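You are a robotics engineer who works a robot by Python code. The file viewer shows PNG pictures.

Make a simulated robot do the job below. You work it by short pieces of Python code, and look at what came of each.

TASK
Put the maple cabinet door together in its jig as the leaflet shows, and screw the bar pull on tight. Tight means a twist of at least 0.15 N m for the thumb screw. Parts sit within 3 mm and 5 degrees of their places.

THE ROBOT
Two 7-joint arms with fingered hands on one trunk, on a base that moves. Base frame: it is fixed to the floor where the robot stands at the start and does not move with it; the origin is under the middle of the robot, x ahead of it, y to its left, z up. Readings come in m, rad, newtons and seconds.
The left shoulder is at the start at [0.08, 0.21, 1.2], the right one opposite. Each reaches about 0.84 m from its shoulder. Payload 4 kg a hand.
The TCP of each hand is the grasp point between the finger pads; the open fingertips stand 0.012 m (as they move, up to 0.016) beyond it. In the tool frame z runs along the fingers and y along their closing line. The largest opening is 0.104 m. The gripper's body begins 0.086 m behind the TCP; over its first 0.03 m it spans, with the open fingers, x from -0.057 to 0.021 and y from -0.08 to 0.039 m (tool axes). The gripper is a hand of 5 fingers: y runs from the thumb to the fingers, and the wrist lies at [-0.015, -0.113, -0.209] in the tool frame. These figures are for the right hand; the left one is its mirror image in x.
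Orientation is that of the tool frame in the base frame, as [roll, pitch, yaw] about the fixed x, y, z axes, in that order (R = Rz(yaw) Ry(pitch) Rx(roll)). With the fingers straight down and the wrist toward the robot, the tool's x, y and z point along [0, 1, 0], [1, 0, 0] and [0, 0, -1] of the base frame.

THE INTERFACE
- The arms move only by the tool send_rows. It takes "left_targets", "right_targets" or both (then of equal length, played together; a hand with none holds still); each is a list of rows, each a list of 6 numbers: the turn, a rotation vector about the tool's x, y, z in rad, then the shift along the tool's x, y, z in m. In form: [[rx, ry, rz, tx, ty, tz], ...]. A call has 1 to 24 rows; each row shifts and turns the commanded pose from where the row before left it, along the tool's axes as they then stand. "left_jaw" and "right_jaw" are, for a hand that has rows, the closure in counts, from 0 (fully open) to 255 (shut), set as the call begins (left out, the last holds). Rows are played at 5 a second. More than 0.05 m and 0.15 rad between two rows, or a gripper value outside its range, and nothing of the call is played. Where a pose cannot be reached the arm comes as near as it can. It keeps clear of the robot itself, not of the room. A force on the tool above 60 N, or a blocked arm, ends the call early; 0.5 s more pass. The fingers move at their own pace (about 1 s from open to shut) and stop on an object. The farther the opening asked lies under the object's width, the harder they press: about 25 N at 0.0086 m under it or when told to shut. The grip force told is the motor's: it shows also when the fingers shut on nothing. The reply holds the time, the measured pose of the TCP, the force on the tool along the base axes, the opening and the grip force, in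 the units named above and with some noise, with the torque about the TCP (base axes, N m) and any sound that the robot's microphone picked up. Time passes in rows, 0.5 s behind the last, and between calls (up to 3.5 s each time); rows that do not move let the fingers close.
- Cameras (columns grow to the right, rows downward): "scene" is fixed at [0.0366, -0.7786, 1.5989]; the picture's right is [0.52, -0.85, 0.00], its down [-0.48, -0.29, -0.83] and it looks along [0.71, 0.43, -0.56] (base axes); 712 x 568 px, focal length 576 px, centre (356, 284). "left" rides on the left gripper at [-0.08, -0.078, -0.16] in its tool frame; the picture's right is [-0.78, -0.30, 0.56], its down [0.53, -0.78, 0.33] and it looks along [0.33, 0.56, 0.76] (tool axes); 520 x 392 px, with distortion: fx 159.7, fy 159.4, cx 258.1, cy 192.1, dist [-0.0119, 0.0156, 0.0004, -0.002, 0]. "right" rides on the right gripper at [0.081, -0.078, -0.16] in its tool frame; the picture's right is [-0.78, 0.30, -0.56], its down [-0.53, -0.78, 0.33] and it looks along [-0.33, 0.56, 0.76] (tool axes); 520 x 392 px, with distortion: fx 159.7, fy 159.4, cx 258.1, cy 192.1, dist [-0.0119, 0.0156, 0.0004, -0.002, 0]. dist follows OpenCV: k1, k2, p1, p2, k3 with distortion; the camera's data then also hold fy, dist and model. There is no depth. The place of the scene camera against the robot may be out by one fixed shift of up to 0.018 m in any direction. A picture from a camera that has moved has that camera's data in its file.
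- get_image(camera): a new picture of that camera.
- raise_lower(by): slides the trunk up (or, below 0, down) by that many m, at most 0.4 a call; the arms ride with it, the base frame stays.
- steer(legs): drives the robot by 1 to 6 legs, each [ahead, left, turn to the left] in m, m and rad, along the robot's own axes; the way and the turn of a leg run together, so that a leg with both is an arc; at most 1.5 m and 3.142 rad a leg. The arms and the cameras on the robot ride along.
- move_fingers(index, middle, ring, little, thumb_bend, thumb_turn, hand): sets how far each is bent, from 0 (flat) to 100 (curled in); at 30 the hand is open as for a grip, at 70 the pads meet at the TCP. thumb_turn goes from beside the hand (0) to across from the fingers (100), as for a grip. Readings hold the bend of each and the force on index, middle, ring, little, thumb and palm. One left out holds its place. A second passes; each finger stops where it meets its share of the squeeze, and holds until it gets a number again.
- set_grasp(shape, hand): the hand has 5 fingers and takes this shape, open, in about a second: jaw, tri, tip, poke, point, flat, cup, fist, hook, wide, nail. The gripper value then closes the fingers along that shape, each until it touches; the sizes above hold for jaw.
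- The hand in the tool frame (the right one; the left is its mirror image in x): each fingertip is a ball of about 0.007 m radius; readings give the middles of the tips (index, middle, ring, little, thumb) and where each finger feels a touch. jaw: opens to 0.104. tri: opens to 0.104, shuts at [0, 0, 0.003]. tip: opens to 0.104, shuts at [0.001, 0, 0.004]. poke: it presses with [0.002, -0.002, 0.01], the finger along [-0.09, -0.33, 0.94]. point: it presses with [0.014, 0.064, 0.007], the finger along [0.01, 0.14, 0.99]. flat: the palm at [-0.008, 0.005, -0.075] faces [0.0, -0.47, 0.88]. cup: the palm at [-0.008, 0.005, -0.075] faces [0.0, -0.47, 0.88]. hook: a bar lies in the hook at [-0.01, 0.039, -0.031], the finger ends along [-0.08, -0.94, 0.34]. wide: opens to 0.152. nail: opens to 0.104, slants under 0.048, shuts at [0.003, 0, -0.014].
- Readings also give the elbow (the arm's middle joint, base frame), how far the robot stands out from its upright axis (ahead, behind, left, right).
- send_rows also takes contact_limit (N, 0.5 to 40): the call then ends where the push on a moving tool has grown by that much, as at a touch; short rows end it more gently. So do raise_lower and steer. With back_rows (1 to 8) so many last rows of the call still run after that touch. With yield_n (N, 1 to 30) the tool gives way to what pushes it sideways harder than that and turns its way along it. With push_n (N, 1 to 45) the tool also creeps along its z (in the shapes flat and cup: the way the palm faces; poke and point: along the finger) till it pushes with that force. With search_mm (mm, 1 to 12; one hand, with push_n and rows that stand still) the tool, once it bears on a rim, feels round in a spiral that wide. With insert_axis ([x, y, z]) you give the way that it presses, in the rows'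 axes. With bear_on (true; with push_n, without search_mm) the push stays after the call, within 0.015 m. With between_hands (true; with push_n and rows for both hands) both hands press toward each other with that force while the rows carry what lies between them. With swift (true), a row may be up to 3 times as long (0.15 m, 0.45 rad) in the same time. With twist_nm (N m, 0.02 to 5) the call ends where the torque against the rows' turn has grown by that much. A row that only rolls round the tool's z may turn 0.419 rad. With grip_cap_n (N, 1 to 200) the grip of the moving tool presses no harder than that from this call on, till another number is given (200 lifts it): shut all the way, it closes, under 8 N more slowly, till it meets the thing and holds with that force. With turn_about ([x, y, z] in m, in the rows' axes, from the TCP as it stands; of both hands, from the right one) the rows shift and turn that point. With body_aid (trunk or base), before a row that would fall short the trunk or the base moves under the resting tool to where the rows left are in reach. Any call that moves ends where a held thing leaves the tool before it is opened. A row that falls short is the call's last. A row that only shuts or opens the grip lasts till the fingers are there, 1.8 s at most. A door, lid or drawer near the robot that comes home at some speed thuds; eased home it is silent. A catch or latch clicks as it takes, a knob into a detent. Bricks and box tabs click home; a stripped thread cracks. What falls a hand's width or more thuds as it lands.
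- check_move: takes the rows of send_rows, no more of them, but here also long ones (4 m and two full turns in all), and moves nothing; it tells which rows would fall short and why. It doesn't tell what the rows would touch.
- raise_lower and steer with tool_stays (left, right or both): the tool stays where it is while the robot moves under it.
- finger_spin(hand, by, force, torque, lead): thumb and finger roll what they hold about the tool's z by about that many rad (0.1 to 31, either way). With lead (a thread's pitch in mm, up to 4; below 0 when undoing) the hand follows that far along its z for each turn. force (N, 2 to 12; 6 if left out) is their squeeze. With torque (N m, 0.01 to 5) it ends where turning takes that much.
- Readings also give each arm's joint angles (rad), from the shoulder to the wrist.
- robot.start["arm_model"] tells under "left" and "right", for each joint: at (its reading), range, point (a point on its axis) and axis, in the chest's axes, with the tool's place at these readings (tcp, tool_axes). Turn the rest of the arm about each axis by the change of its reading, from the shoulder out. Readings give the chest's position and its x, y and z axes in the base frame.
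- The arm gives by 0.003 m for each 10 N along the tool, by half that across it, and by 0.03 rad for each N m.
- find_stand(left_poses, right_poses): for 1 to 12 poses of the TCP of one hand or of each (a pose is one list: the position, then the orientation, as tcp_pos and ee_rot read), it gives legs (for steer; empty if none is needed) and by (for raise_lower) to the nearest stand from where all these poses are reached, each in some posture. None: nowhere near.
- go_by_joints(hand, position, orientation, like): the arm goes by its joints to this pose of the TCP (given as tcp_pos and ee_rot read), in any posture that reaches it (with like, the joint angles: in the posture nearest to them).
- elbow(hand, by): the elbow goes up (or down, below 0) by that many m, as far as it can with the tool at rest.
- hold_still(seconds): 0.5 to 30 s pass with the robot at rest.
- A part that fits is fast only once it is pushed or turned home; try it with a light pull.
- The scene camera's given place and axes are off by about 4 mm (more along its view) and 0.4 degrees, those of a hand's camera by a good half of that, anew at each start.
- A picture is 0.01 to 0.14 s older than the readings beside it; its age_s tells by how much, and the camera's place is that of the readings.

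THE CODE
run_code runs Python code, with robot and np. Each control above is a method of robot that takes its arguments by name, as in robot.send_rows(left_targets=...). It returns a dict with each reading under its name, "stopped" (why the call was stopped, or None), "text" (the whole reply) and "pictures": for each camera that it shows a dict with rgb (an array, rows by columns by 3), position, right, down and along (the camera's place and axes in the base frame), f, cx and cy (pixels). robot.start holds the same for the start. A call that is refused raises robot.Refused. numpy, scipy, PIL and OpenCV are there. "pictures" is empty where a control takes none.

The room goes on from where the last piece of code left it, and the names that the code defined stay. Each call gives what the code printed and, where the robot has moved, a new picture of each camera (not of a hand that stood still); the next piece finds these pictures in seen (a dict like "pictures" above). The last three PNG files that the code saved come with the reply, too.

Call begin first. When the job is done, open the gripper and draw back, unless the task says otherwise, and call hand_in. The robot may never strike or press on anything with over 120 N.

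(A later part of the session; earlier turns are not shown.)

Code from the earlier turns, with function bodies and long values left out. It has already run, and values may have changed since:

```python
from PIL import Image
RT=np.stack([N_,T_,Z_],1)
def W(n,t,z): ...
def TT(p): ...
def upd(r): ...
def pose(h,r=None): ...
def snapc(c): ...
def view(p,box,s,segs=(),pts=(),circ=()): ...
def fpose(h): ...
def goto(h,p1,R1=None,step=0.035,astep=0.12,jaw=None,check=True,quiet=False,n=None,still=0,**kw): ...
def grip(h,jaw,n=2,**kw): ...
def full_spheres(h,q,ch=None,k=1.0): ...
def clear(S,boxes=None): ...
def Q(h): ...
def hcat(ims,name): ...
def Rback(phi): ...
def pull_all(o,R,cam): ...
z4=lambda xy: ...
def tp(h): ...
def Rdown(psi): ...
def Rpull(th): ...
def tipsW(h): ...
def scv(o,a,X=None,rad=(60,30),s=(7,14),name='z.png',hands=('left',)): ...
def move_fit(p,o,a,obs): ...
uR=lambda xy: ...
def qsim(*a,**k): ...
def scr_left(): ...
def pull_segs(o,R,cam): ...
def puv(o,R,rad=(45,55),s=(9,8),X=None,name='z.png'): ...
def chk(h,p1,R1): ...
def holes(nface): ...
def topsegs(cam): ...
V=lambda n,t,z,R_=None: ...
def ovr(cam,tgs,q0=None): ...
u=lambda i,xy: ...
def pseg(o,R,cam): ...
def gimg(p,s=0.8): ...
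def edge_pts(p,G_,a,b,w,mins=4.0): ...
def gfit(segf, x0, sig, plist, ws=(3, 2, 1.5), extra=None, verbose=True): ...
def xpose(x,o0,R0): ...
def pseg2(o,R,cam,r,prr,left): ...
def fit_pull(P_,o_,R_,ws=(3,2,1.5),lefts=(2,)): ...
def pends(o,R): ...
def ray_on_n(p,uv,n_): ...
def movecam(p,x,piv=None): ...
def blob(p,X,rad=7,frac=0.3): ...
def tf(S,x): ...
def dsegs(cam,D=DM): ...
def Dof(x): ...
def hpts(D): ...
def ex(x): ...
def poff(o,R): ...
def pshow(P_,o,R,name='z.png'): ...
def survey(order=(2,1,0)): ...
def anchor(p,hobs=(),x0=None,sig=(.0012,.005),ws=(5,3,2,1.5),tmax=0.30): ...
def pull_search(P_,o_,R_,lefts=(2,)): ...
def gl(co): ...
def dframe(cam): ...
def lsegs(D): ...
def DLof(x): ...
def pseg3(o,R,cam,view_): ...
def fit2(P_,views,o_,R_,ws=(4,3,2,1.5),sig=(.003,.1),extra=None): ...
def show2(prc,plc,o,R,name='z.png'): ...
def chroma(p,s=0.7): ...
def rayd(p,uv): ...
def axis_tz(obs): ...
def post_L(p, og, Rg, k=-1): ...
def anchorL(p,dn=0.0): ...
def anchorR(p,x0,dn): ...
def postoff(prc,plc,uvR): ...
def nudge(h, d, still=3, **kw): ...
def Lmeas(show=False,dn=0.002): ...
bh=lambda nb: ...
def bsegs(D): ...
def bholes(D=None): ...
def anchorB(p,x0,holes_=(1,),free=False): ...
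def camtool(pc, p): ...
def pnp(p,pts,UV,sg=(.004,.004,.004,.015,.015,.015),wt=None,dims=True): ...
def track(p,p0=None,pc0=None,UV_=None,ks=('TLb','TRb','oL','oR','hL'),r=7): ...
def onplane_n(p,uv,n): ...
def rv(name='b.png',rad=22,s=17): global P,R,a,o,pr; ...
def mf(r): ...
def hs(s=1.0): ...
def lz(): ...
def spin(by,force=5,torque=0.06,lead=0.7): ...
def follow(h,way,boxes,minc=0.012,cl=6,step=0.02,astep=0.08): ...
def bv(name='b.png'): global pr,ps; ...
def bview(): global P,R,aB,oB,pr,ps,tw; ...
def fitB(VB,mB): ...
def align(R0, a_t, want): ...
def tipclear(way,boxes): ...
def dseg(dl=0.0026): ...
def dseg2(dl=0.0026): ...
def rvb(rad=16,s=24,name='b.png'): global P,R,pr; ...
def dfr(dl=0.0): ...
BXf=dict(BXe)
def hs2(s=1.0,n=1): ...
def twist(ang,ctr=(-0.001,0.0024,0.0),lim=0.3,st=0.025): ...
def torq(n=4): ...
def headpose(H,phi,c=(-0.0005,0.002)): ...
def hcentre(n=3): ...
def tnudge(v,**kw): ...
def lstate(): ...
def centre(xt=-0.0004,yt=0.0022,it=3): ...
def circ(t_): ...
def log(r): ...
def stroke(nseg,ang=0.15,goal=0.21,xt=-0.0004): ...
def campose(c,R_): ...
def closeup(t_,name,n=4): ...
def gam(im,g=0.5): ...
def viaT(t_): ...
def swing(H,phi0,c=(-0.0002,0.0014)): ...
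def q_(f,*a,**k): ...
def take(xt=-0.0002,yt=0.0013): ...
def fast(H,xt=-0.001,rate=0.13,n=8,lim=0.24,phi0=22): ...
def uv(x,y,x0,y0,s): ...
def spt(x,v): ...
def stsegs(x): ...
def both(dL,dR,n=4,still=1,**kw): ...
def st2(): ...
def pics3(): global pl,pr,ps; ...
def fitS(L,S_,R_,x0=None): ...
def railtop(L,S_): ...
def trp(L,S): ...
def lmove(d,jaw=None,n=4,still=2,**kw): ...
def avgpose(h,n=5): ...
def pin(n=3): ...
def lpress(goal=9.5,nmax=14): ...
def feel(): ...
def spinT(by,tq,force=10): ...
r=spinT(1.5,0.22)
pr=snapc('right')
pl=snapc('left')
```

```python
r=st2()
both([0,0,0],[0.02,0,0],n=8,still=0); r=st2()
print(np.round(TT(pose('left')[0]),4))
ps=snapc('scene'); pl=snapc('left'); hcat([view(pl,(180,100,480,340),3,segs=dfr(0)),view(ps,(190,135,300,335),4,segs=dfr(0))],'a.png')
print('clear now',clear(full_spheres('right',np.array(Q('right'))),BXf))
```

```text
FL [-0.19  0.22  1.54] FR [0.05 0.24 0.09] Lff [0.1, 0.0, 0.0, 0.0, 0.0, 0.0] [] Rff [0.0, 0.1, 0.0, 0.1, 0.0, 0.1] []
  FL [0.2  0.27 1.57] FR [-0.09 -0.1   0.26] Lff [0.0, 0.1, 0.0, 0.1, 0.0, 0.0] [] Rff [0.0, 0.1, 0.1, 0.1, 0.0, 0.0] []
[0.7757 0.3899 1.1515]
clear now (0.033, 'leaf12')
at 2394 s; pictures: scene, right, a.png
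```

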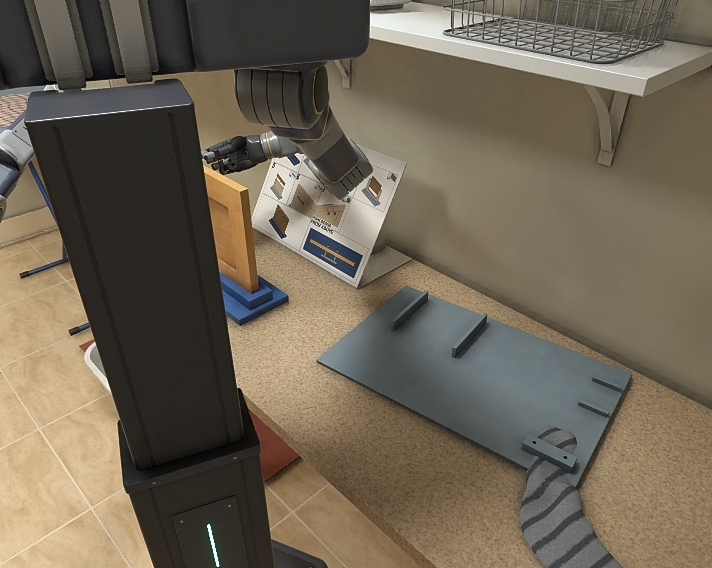

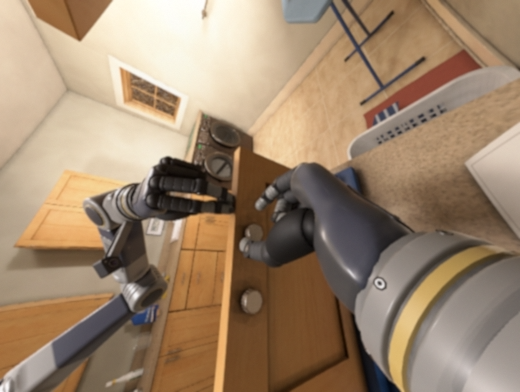

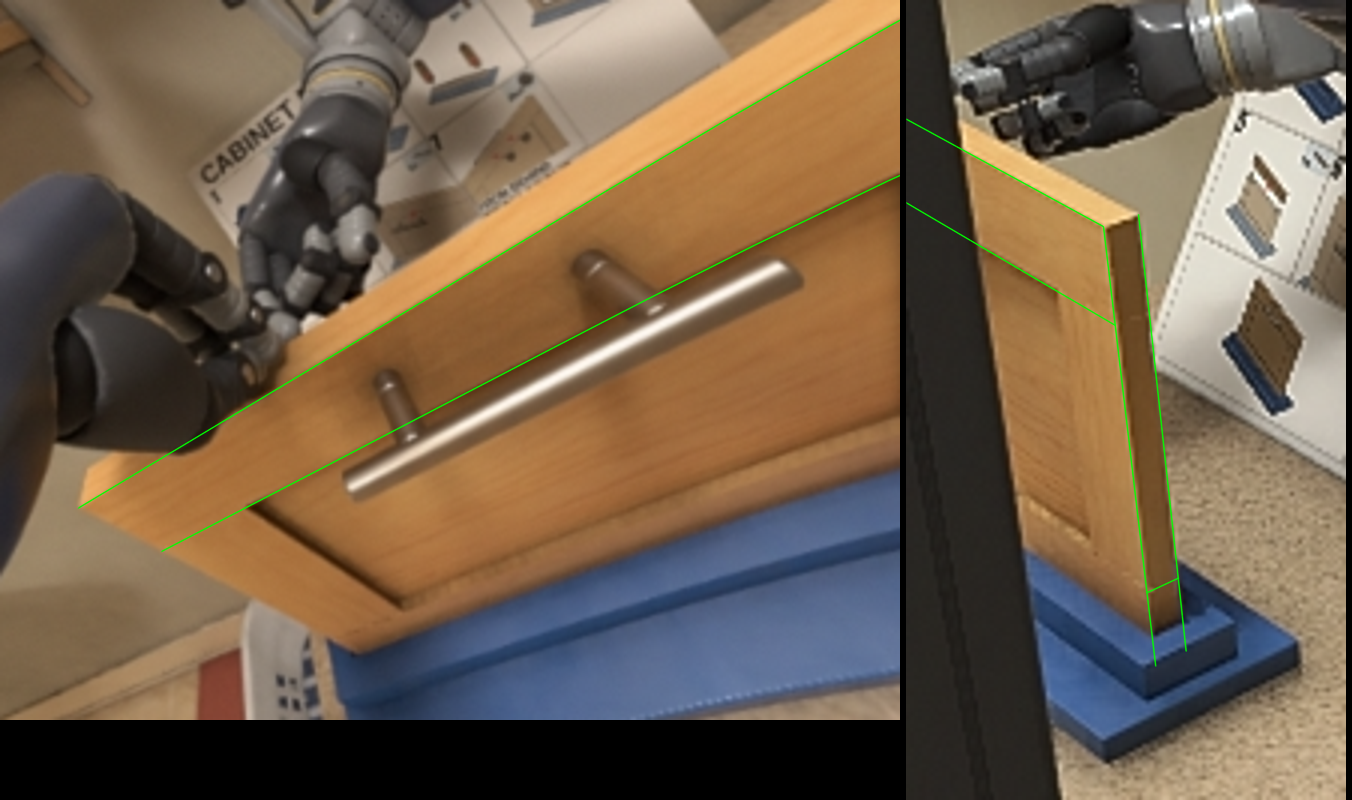

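```python
lpress()
HB2=W(0.8015,0.3507,1.1172)
r=goto('right',W(0.82,0.3507,1.1172),Rback(28),step=0.004,astep=0.06,contact_limit=3)
p_=avgpose('right',3); print(p_)
both([0,0,0],[0.803-p_[0],0.3507-p_[1],1.1172-p_[2]],n=8,still=0,contact_limit=2)
feel()
both([0,0,0],[0.0018,0,0],n=2,still=0)
q_(grip,'right',255,6,grip_cap_n=5); o=pin(5)
pr=snapc('right'); Image.fromarray(view(pr,(210,180,300,270),12)).save('a.png')
```

```text
FL [-0.65 -0.49 10.7 ] [0.7758 0.3895 1.1516]
right T [0.8191 0.3502 1.118 ] z [-1.  0.  0.] y [-0.     0.882 -0.471] F [-0.4  0.1 -0.1] M [ 0.   -0.01 -0.01] op 0.0375 gf 0.0 | stop: None
[0.819  0.3501 1.1179]
  FL [-1.14 -0.82 10.58] FR [0.87 0.03 0.01] Lff [0.0, 0.0, 0.0, 0.0, 0.1, 0.1] [] Rff [0.9, 0.0, 0.0, 0.0, 0.1, 0.0] [[4, 28, 12]]
[0.7992 0.3519 1.1162]
   touch [[-0.9, 9.7, 4.2], [-1.0, -12.1, 3.1]] tips [[0.3, 14.1, 3.4], [-0.1, -17.6, 2.9]] Ftool [0.6 1.  0.2] ff 4.9 4.1 op 0.0181 FL [-0.03 -0.25 10.93]
at 2425 s; pictures: scene, right, a.png
```

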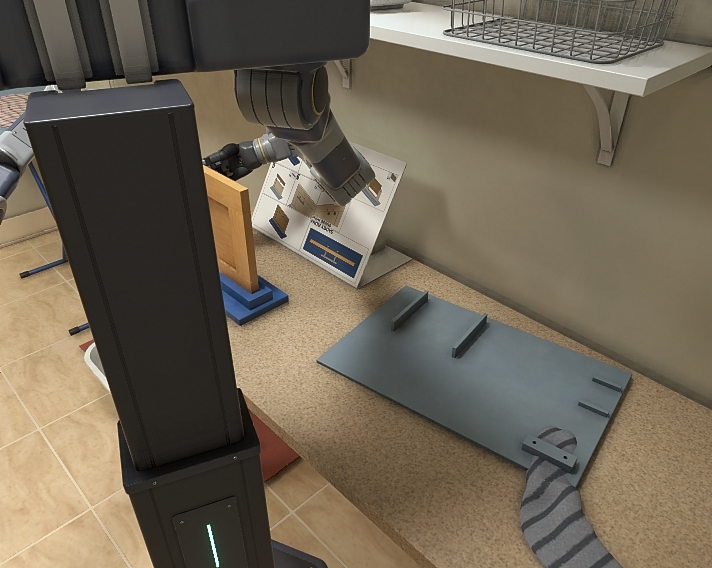

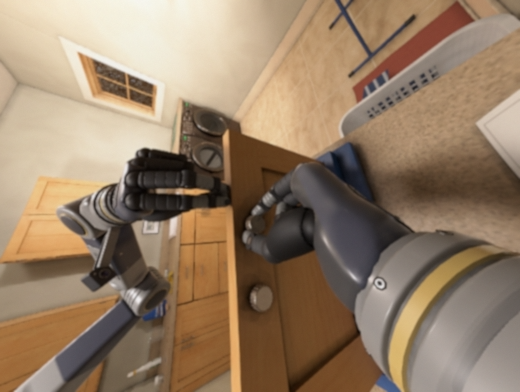

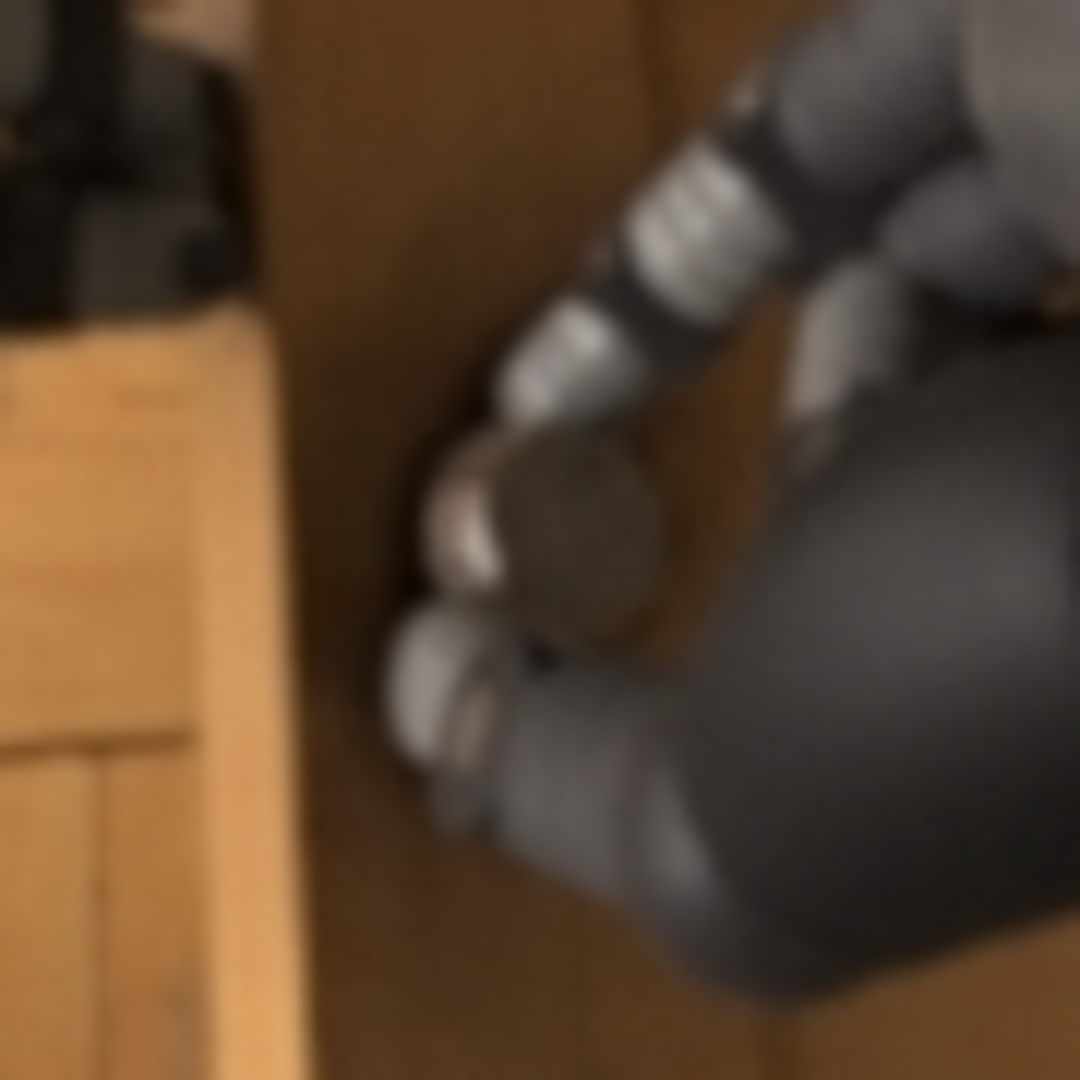

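```python
q_(grip,'right',182,3); q_(tnudge,[-0.0016,-0.0012,0.0002],still=2)
q_(grip,'right',255,6,grip_cap_n=5); o=pin(6)
T_o,P_o,F_o=o; hx=np.mean(P_o[:,0])+3.0*np.mean(T_o[:,0]-P_o[:,0]); print('head x',hx)
pr=snapc('right'); im1=view(pr,(210,180,300,270),8)
if abs(hx)<0.0013:
    q_(grip,'right',255,3,grip_cap_n=14); o=pin(2)
    q_(grip,'right',255,3,grip_cap_n=200); o=pin(3)
pr=snapc('right'); hcat([im1,view(pr,(210,180,300,270),8)],'a.png')
```

```text
touch [[1.2, 10.0, 4.0], [-0.2, -12.1, 3.1]] tips [[0.2, 14.4, 4.1], [0.2, -17.9, 3.0]] Ftool [-0.   0.1  0.2] ff 4.2 3.8 op 0.0203 FL [ 0.36 -0.49 10.31]
head x 0.001125
   touch [[1.5, 10.0, 3.5], [0.1, -11.7, 3.0]] tips [[0.7, 14.2, 4.5], [1.0, -16.9, 3.6]] Ftool [ 0.2 -0.2  0.1] ff 12.2 11.7 op 0.0168 FL [-0.26  0.56 10.38]
   touch [[1.2, 9.8, 4.3], [0.0, -11.6, 3.0]] tips [[0.7, 14.2, 4.5], [0.7, -15.9, 3.0]] Ftool [-0.1 -0.  -0.1] ff 22.8 22.6 op 0.0142 FL [-0.01  0.06 10.36]
at 2437 s; pictures: scene, right, a.png
```

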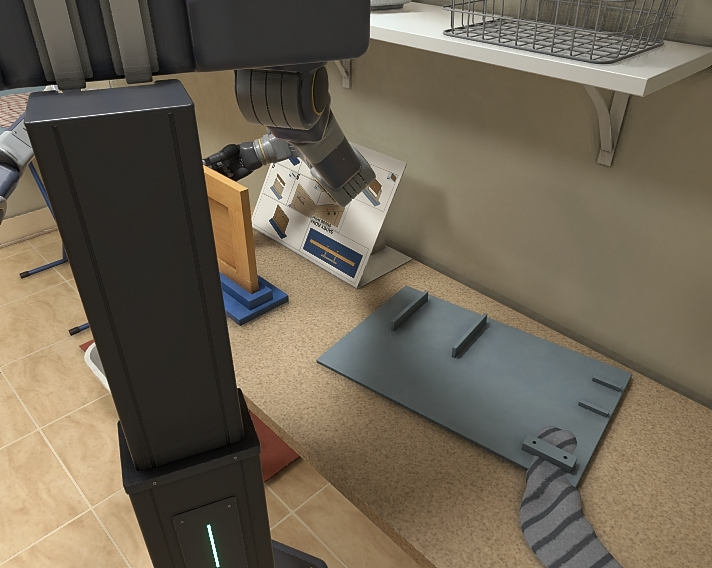

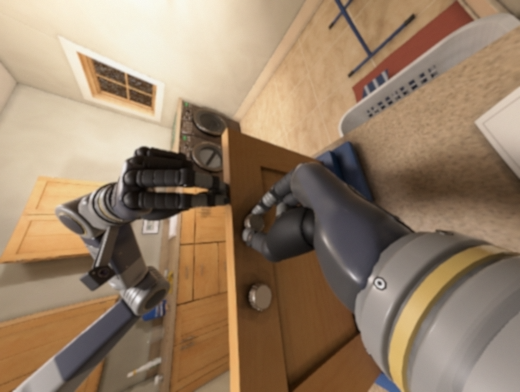

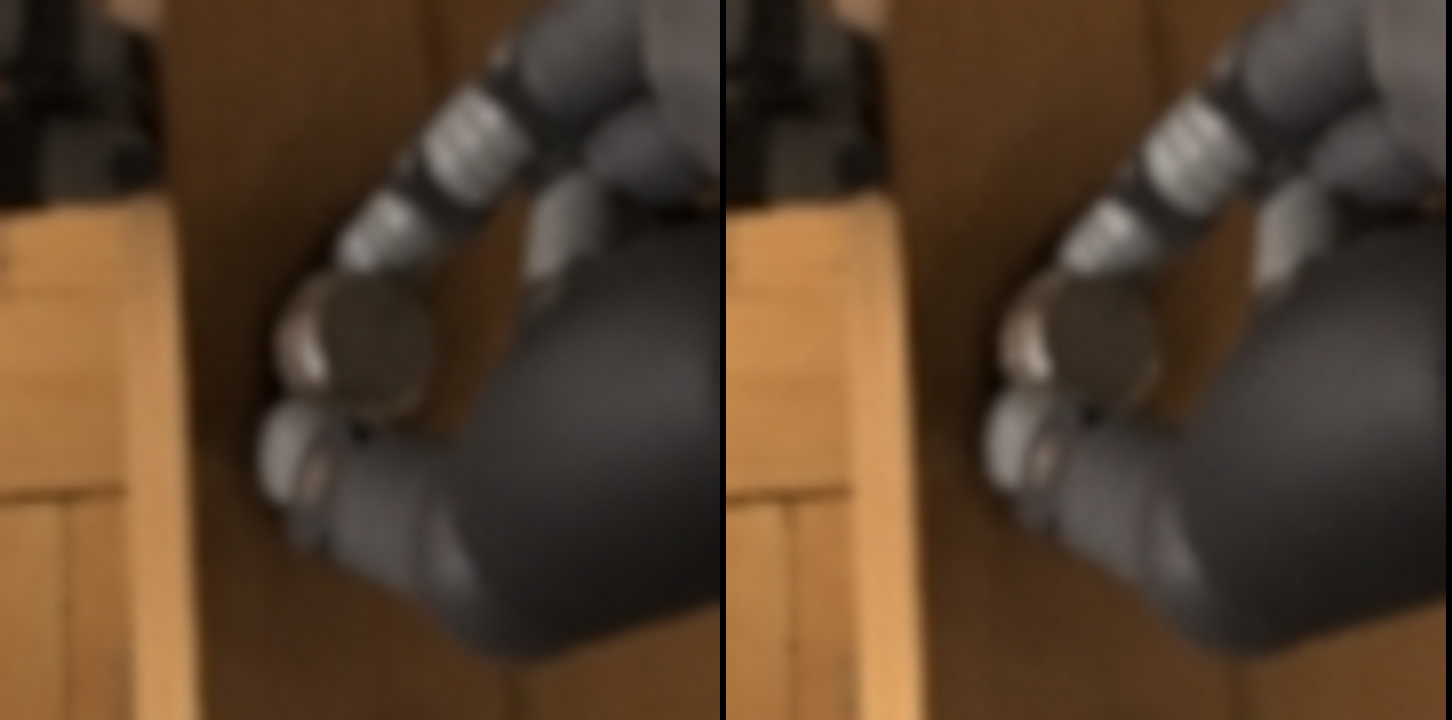

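```python
def tlog(n=2):
    M=[];F=[];T=[];P=[]
    for i in range(n):
        r=upd(robot.hold_still(seconds=0.5)); R_=fpose('right')[1]; t_=r.get('right_touch')
        M.append(R_.T@np.array(r['right_torque'])); F.append(R_.T@np.array(r['right_mean force'])); P.append([r['right_fingertips'][0],r['right_fingertips'][4]])
        if t_ and t_[0] is not None and t_[4] is not None: T.append([t_[0],t_[4]])
        for l in r['text'].split('\n'):
            if 'sound' in l or 'hear' in l: print('   ',l)
    M=np.mean(M,0);F=np.mean(F,0);P=np.mean(P,0); T=np.mean(T,0) if len(T)==n else None
    c=T.mean(0)[:2] if T is not None else np.zeros(2); Ms=-(M[2]-(c[0]*F[1]-c[1]*F[0])); y=RT.T@R_[:,1]
    print('  phi %.1f M %.3f F'%(np.degrees(np.arctan2(-y[2],y[1])),Ms),np.round(F,1),'touch',None if T is None else np.round(T*1000,1).tolist(),'tips x',np.round(P[:,0]*1000,1),'ff',r['right_finger forces'][0],r['right_finger forces'][4],'FL',np.round(mf(r)['left'],1))
    return Ms,F,T,P
def tstroke(nseg,ang=0.07,goal=0.21,c=(0.0007,-0.0009)):
    sh=np.zeros(2); H=[]
    for k in range(nseg):
        n=3; r=upd(robot.send_rows(right_targets=[[0,0,ang/n,float(sh[0]/n),float(sh[1]/n),0]]*n,turn_about=[float(c[0]),float(c[1]),0.0],twist_nm=0.3))
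        if r['stopped']: print('  stop',r['stopped'])
        Ms,F,T,P=tlog(2); H.append(Ms)
        if T is None or abs(T[:,0].mean())>0.003 or np.linalg.norm(F[:2])>5 or r['stopped']: print('  drift, end'); break
        if Ms>goal: break
        sh=np.clip(0.0001*F[:2],-0.0004,0.0004)
    return H
tlog(3)
H=tstroke(5)
```

```text
phi 28.1 M -0.043 F [-0.3 -0.3  0. ] touch [[0.9, 10.1, 4.1], [-0.1, -10.7, 2.6]] tips x [0.7 0.7] ff 22.8 22.6 FL [-0.3 -0.  10.5]
  phi 32.1 M 0.036 F [ 2.3 -0.2  0. ] touch [[1.8, 10.0, 4.0], [0.2, -10.8, 3.1]] tips x [0.7 0. ] ff 23.4 23.9 FL [ 0.5 -0.4 10.6]
  phi 36.0 M 0.091 F [2.8 0.1 0.1] touch [[0.4, 10.4, 3.9], [-1.0, -10.6, 2.8]] tips x [ 0.7 -1.3] ff 24.0 24.0 FL [ 0.  -0.1 10.5]
  phi 40.0 M 0.143 F [1.2 1.  0.2] touch [[0.4, 10.0, 3.8], [-0.4, -11.2, 3.0]] tips x [ 0.9 -1.4] ff 24.9 23.5 FL [-0.4 -0.5 10.6]
  phi 43.9 M 0.256 F [ 1.8  1.4 -0.2] touch [[0.1, 10.0, 4.4], [-0.8, -11.5, 2.6]] tips x [ 0.9 -2.1] ff 26.1 23.9 FL [-0.2 -0.7 10.6]
at 2446 s; pictures: scene, right
```

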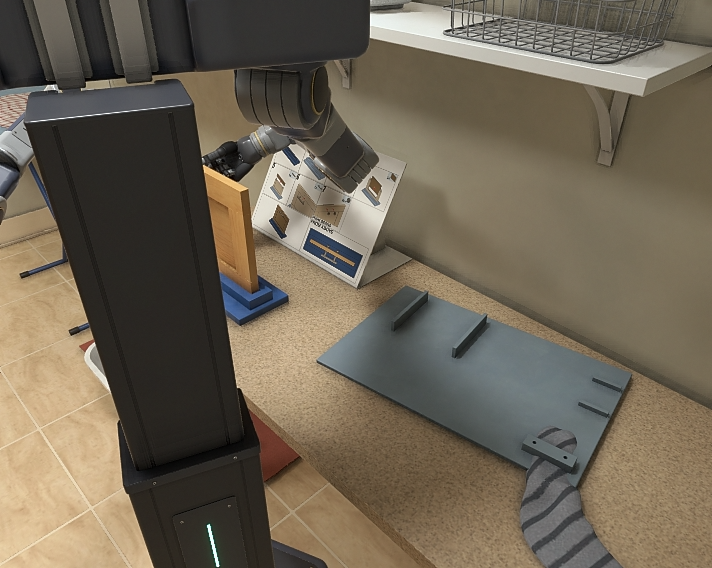

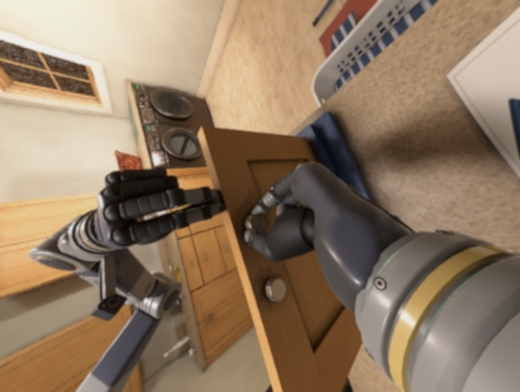

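```python
o=tlog(6); o=tlog(6)
```

```text
phi 43.8 M 0.236 F [0.6 0.8 0.1] touch [[0.0, 10.1, 4.1], [-0.4, -11.0, 2.8]] tips x [ 0.9 -0.8] ff 25.5 23.1 FL [-0.7 -0.1 10.4]
  phi 44.5 M -0.014 F [-1.2 12.2  1. ] touch None tips x [ 3.  12.5] ff 20.2 0.0 FL [-0.4 -3.  13. ]
at 2453 s; pictures: scene, right
```

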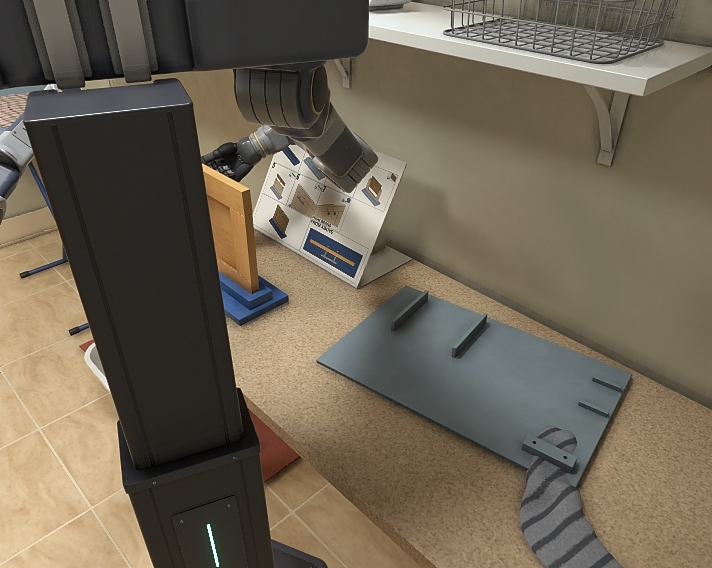

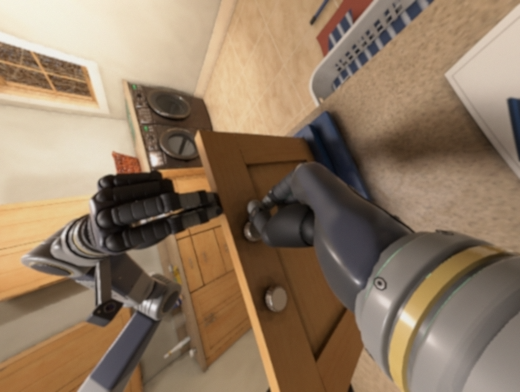

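```python
r=q_(grip,'right',255,3,grip_cap_n=2); r=st2(); print(r['right_fingertips'])
pr=snapc('right'); ps=snapc('scene'); pl=snapc('left')
hcat([view(pr,(210,180,300,270),8),view(ps,(190,135,300,335),4,segs=dfr(0))],'a.png')
Image.fromarray(view(pl,(180,60,520,340),4,segs=dfr(0))).save('b.png')
```

```text
FL [-0.01  0.06  1.72] FR [ 0.09  4.66 -0.69] Lff [0.1, 0.0, 0.1, 0.0, 0.1, 0.0] [] Rff [0.1, 0.1, 0.1, 0.0, 8.7, 0.0] [[4, 0, 0]]
[[0.0015, 0.0094, 0.0046], [-0.0085, -0.0041, -0.048], [-0.0247, -0.0077, -0.0563], [-0.0356, -0.0082, -0.0623], [0.01, 0.0031, 0.0007]]
at 2454 s; pictures: scene, right, a.png, b.png
```

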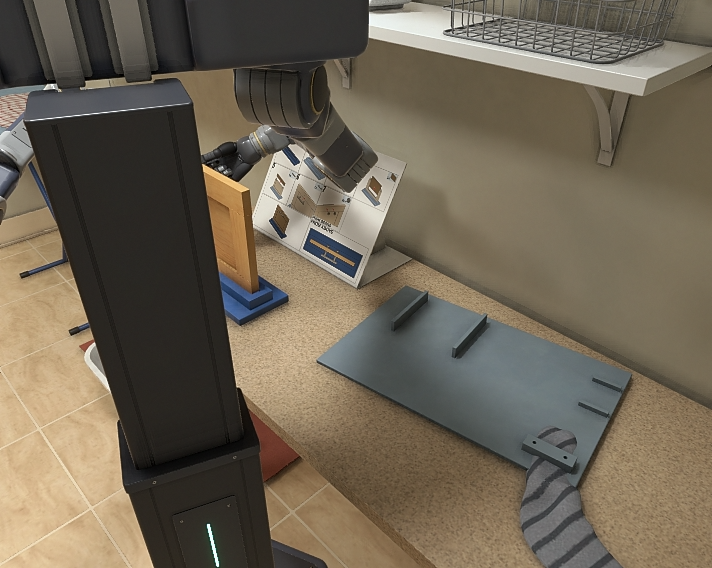

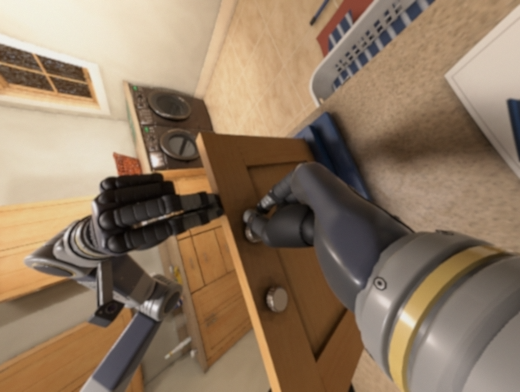

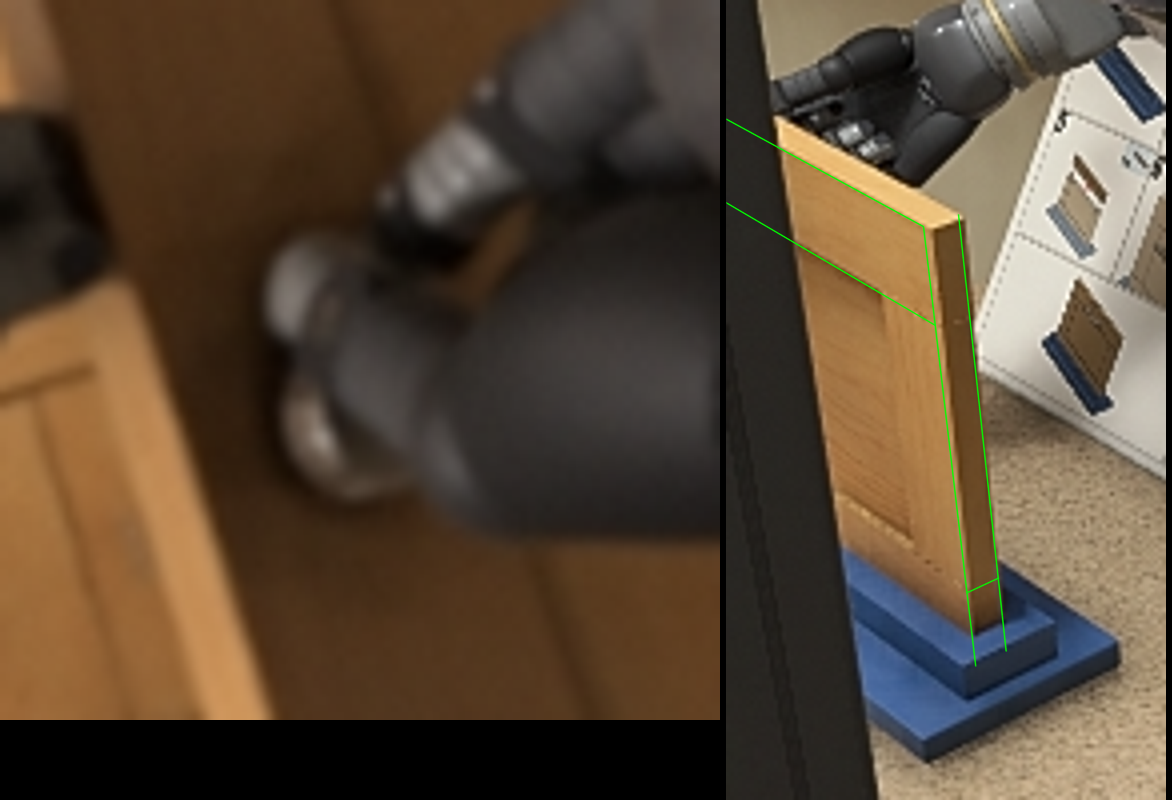

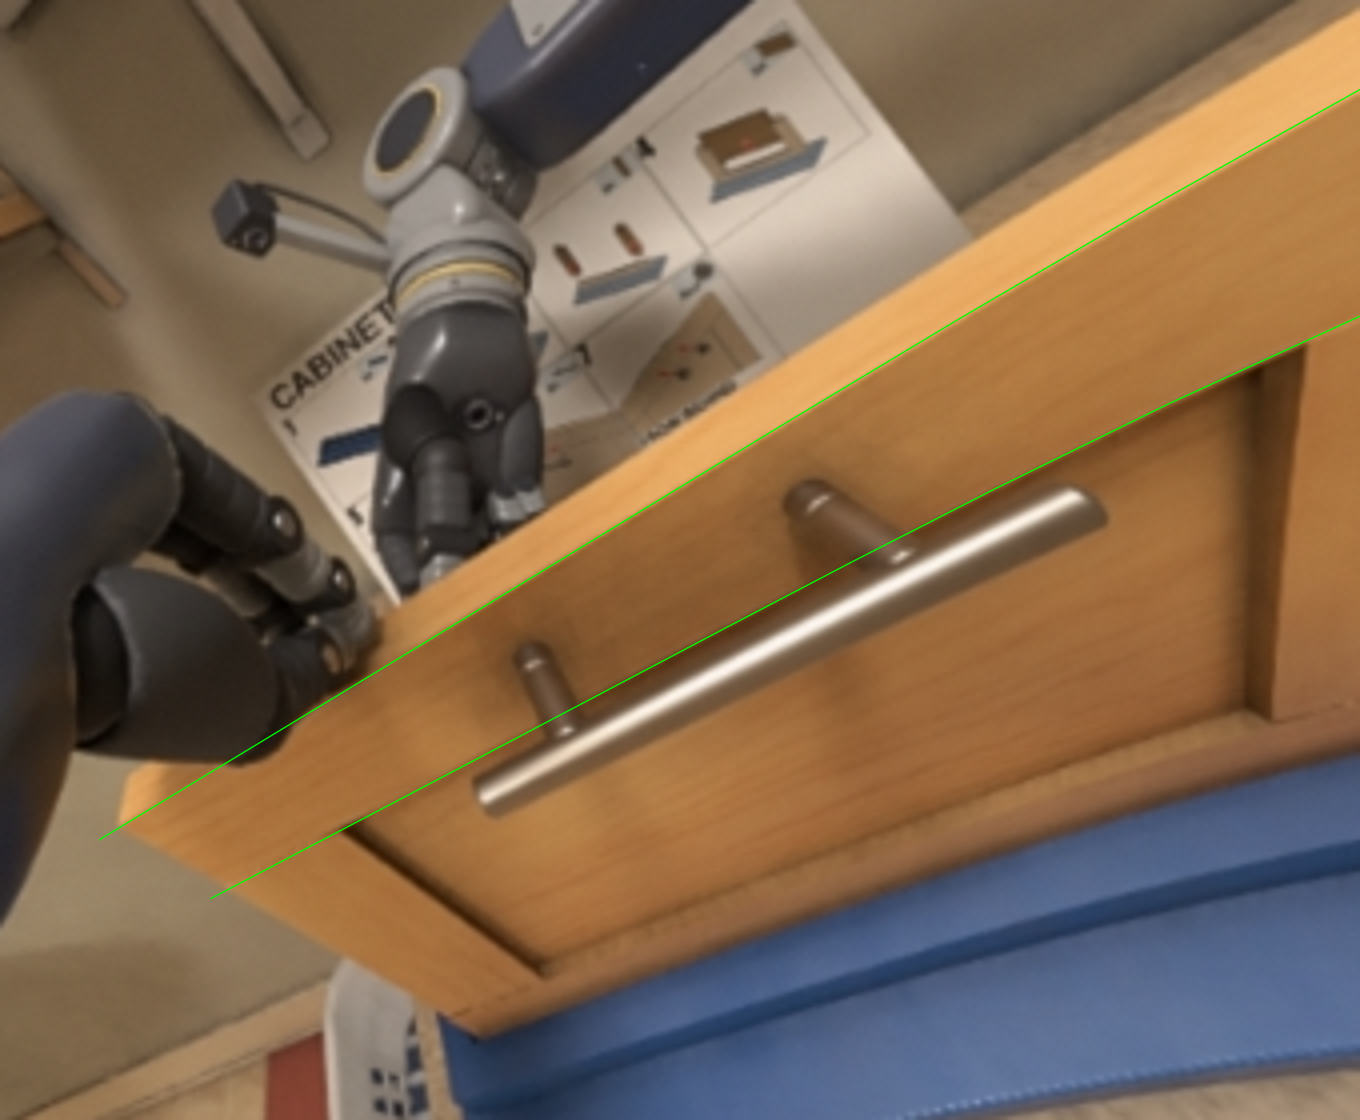

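```python
for d in ([0,0.002,0],[0,0.002,0],[0.001,0.002,0]):
    both([0,0,0],d,n=3,still=0); r=st2()
    if np.linalg.norm(mf(r)['right'])<1: break
print(r['right_fingertips'])
pr=snapc('right'); ps=snapc('scene'); pl=snapc('left')
hcat([view(pr,(210,180,300,270),8),view(ps,(190,135,300,335),4,segs=dfr(0))],'a.png')
Image.fromarray(view(pl,(180,60,520,340),4,segs=dfr(0))).save('b.png')
```

```text
FL [-0.48  0.15  1.57] FR [ 0.55  4.83 -0.02] Lff [0.0, 0.0, 0.1, 0.0, 0.0, 0.0] [] Rff [0.0, 0.1, 0.0, 0.0, 0.0, 0.0] []
  FL [-0.51  0.86  1.97] FR [0.96 3.15 0.19] Lff [0.0, 0.0, 0.1, 0.1, 0.0, 0.0] [] Rff [0.0, 0.1, 0.0, 0.0, 0.0, 0.1] []
  FL [ 0.37 -0.36  2.34] FR [0.07 2.89 0.05] Lff [0.0, 0.0, 0.0, 0.0, 0.0, 0.0] [] Rff [0.0, 0.1, 0.0, 0.0, 0.1, 0.1] []
[[0.001, 0.0076, 0.0041], [-0.0081, -0.0037, -0.0504], [-0.0259, -0.0065, -0.0595], [-0.0361, -0.0072, -0.0654], [0.0076, -0.0005, 0.001]]
at 2460 s; pictures: scene, right, a.png, b.png
```

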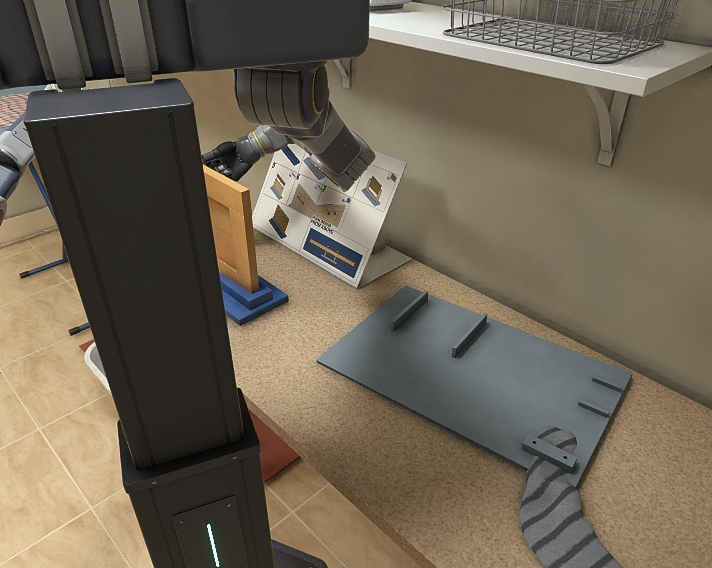

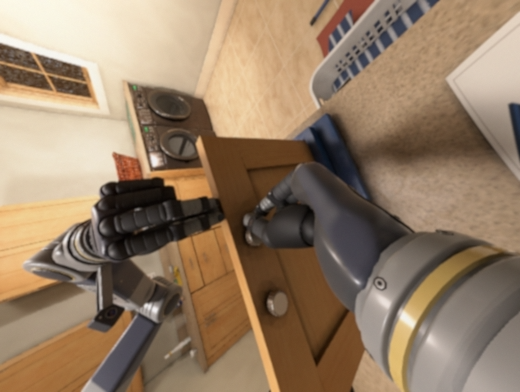

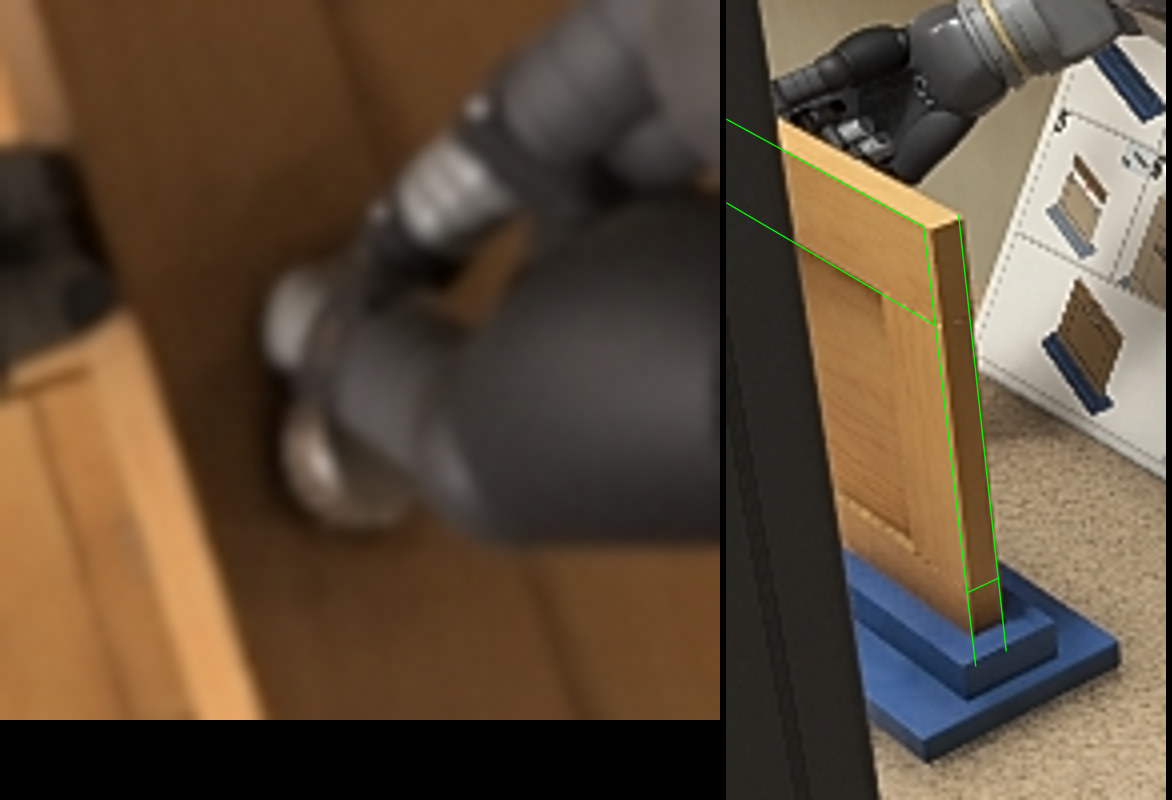

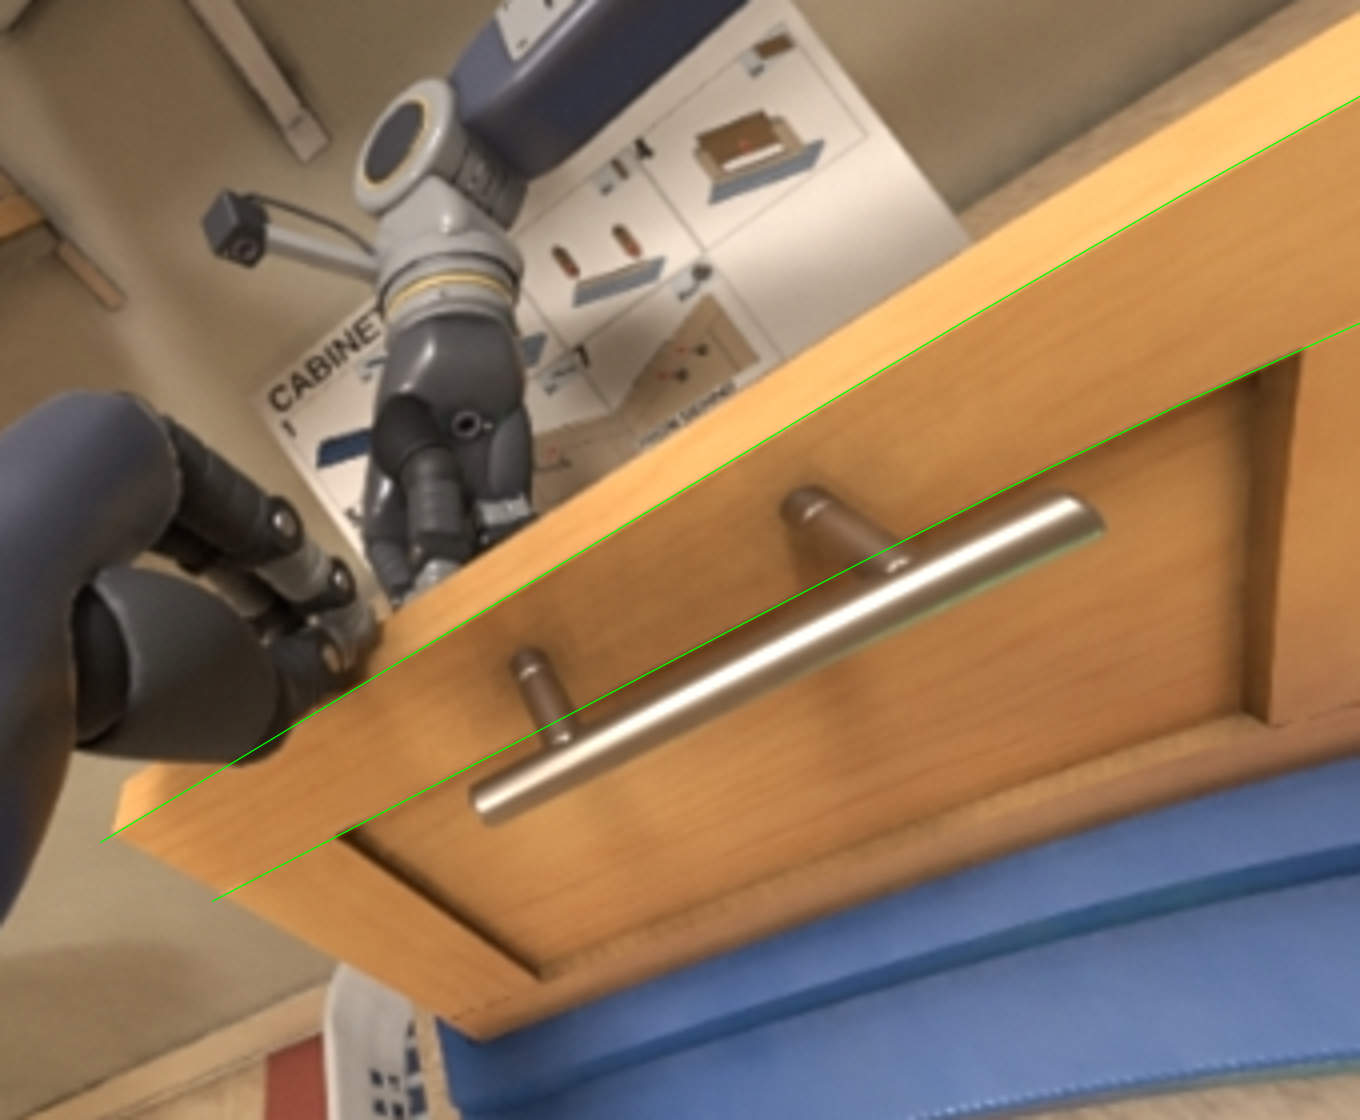

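```python
for d in ([0.001,0.002,0],[0.002,0.002,0],[0.003,0.002,0],[0.006,0.001,0],[0.015,0,0]):
    both([0,0,0],d,n=3,still=0); r=st2()
    if np.linalg.norm(mf(r)['right'])>6: break
pr=snapc('right'); ps=snapc('scene'); pl=snapc('left')
hcat([view(pr,(190,160,320,290),6),view(ps,(190,135,300,335),4,segs=dfr(0))],'a.png')
Image.fromarray(view(pl,(180,60,520,340),4,segs=dfr(0))).save('b.png')
```

```text
FL [0.29 0.83 1.57] FR [-0.5   1.47 -0.58] Lff [0.0, 0.0, 0.1, 0.0, 0.0, 0.1] [] Rff [0.1, 0.0, 0.0, 0.0, 0.0, 0.0] []
  FL [-0.1   0.07  0.28] FR [-0.47  0.9   0.19] Lff [0.1, 0.0, 0.0, 0.1, 0.0, 0.1] [] Rff [0.0, 0.2, 0.1, 0.0, 0.0, 0.0] []
  FL [0.18 0.21 0.12] FR [0.07 0.56 0.07] Lff [0.0, 0.0, 0.1, 0.0, 0.0, 0.1] [] Rff [0.0, 0.0, 0.0, 0.0, 0.0, 0.0] []
  FL [ 0.21  0.17 -0.1 ] FR [-0.23 -0.14 -0.03] Lff [0.1, 0.0, 0.1, 0.0, 0.0, 0.1] [] Rff [0.0, 0.0, 0.0, 0.0, 0.0, 0.1] []
  FL [-0.08 -0.06 -0.01] FR [-0.08 -0.2  -0.34] Lff [0.1, 0.1, 0.0, 0.1, 0.0, 0.0] [] Rff [0.1, 0.0, 0.0, 0.0, 0.0, 0.1] []
at 2468 s; pictures: scene, right, a.png, b.png
```

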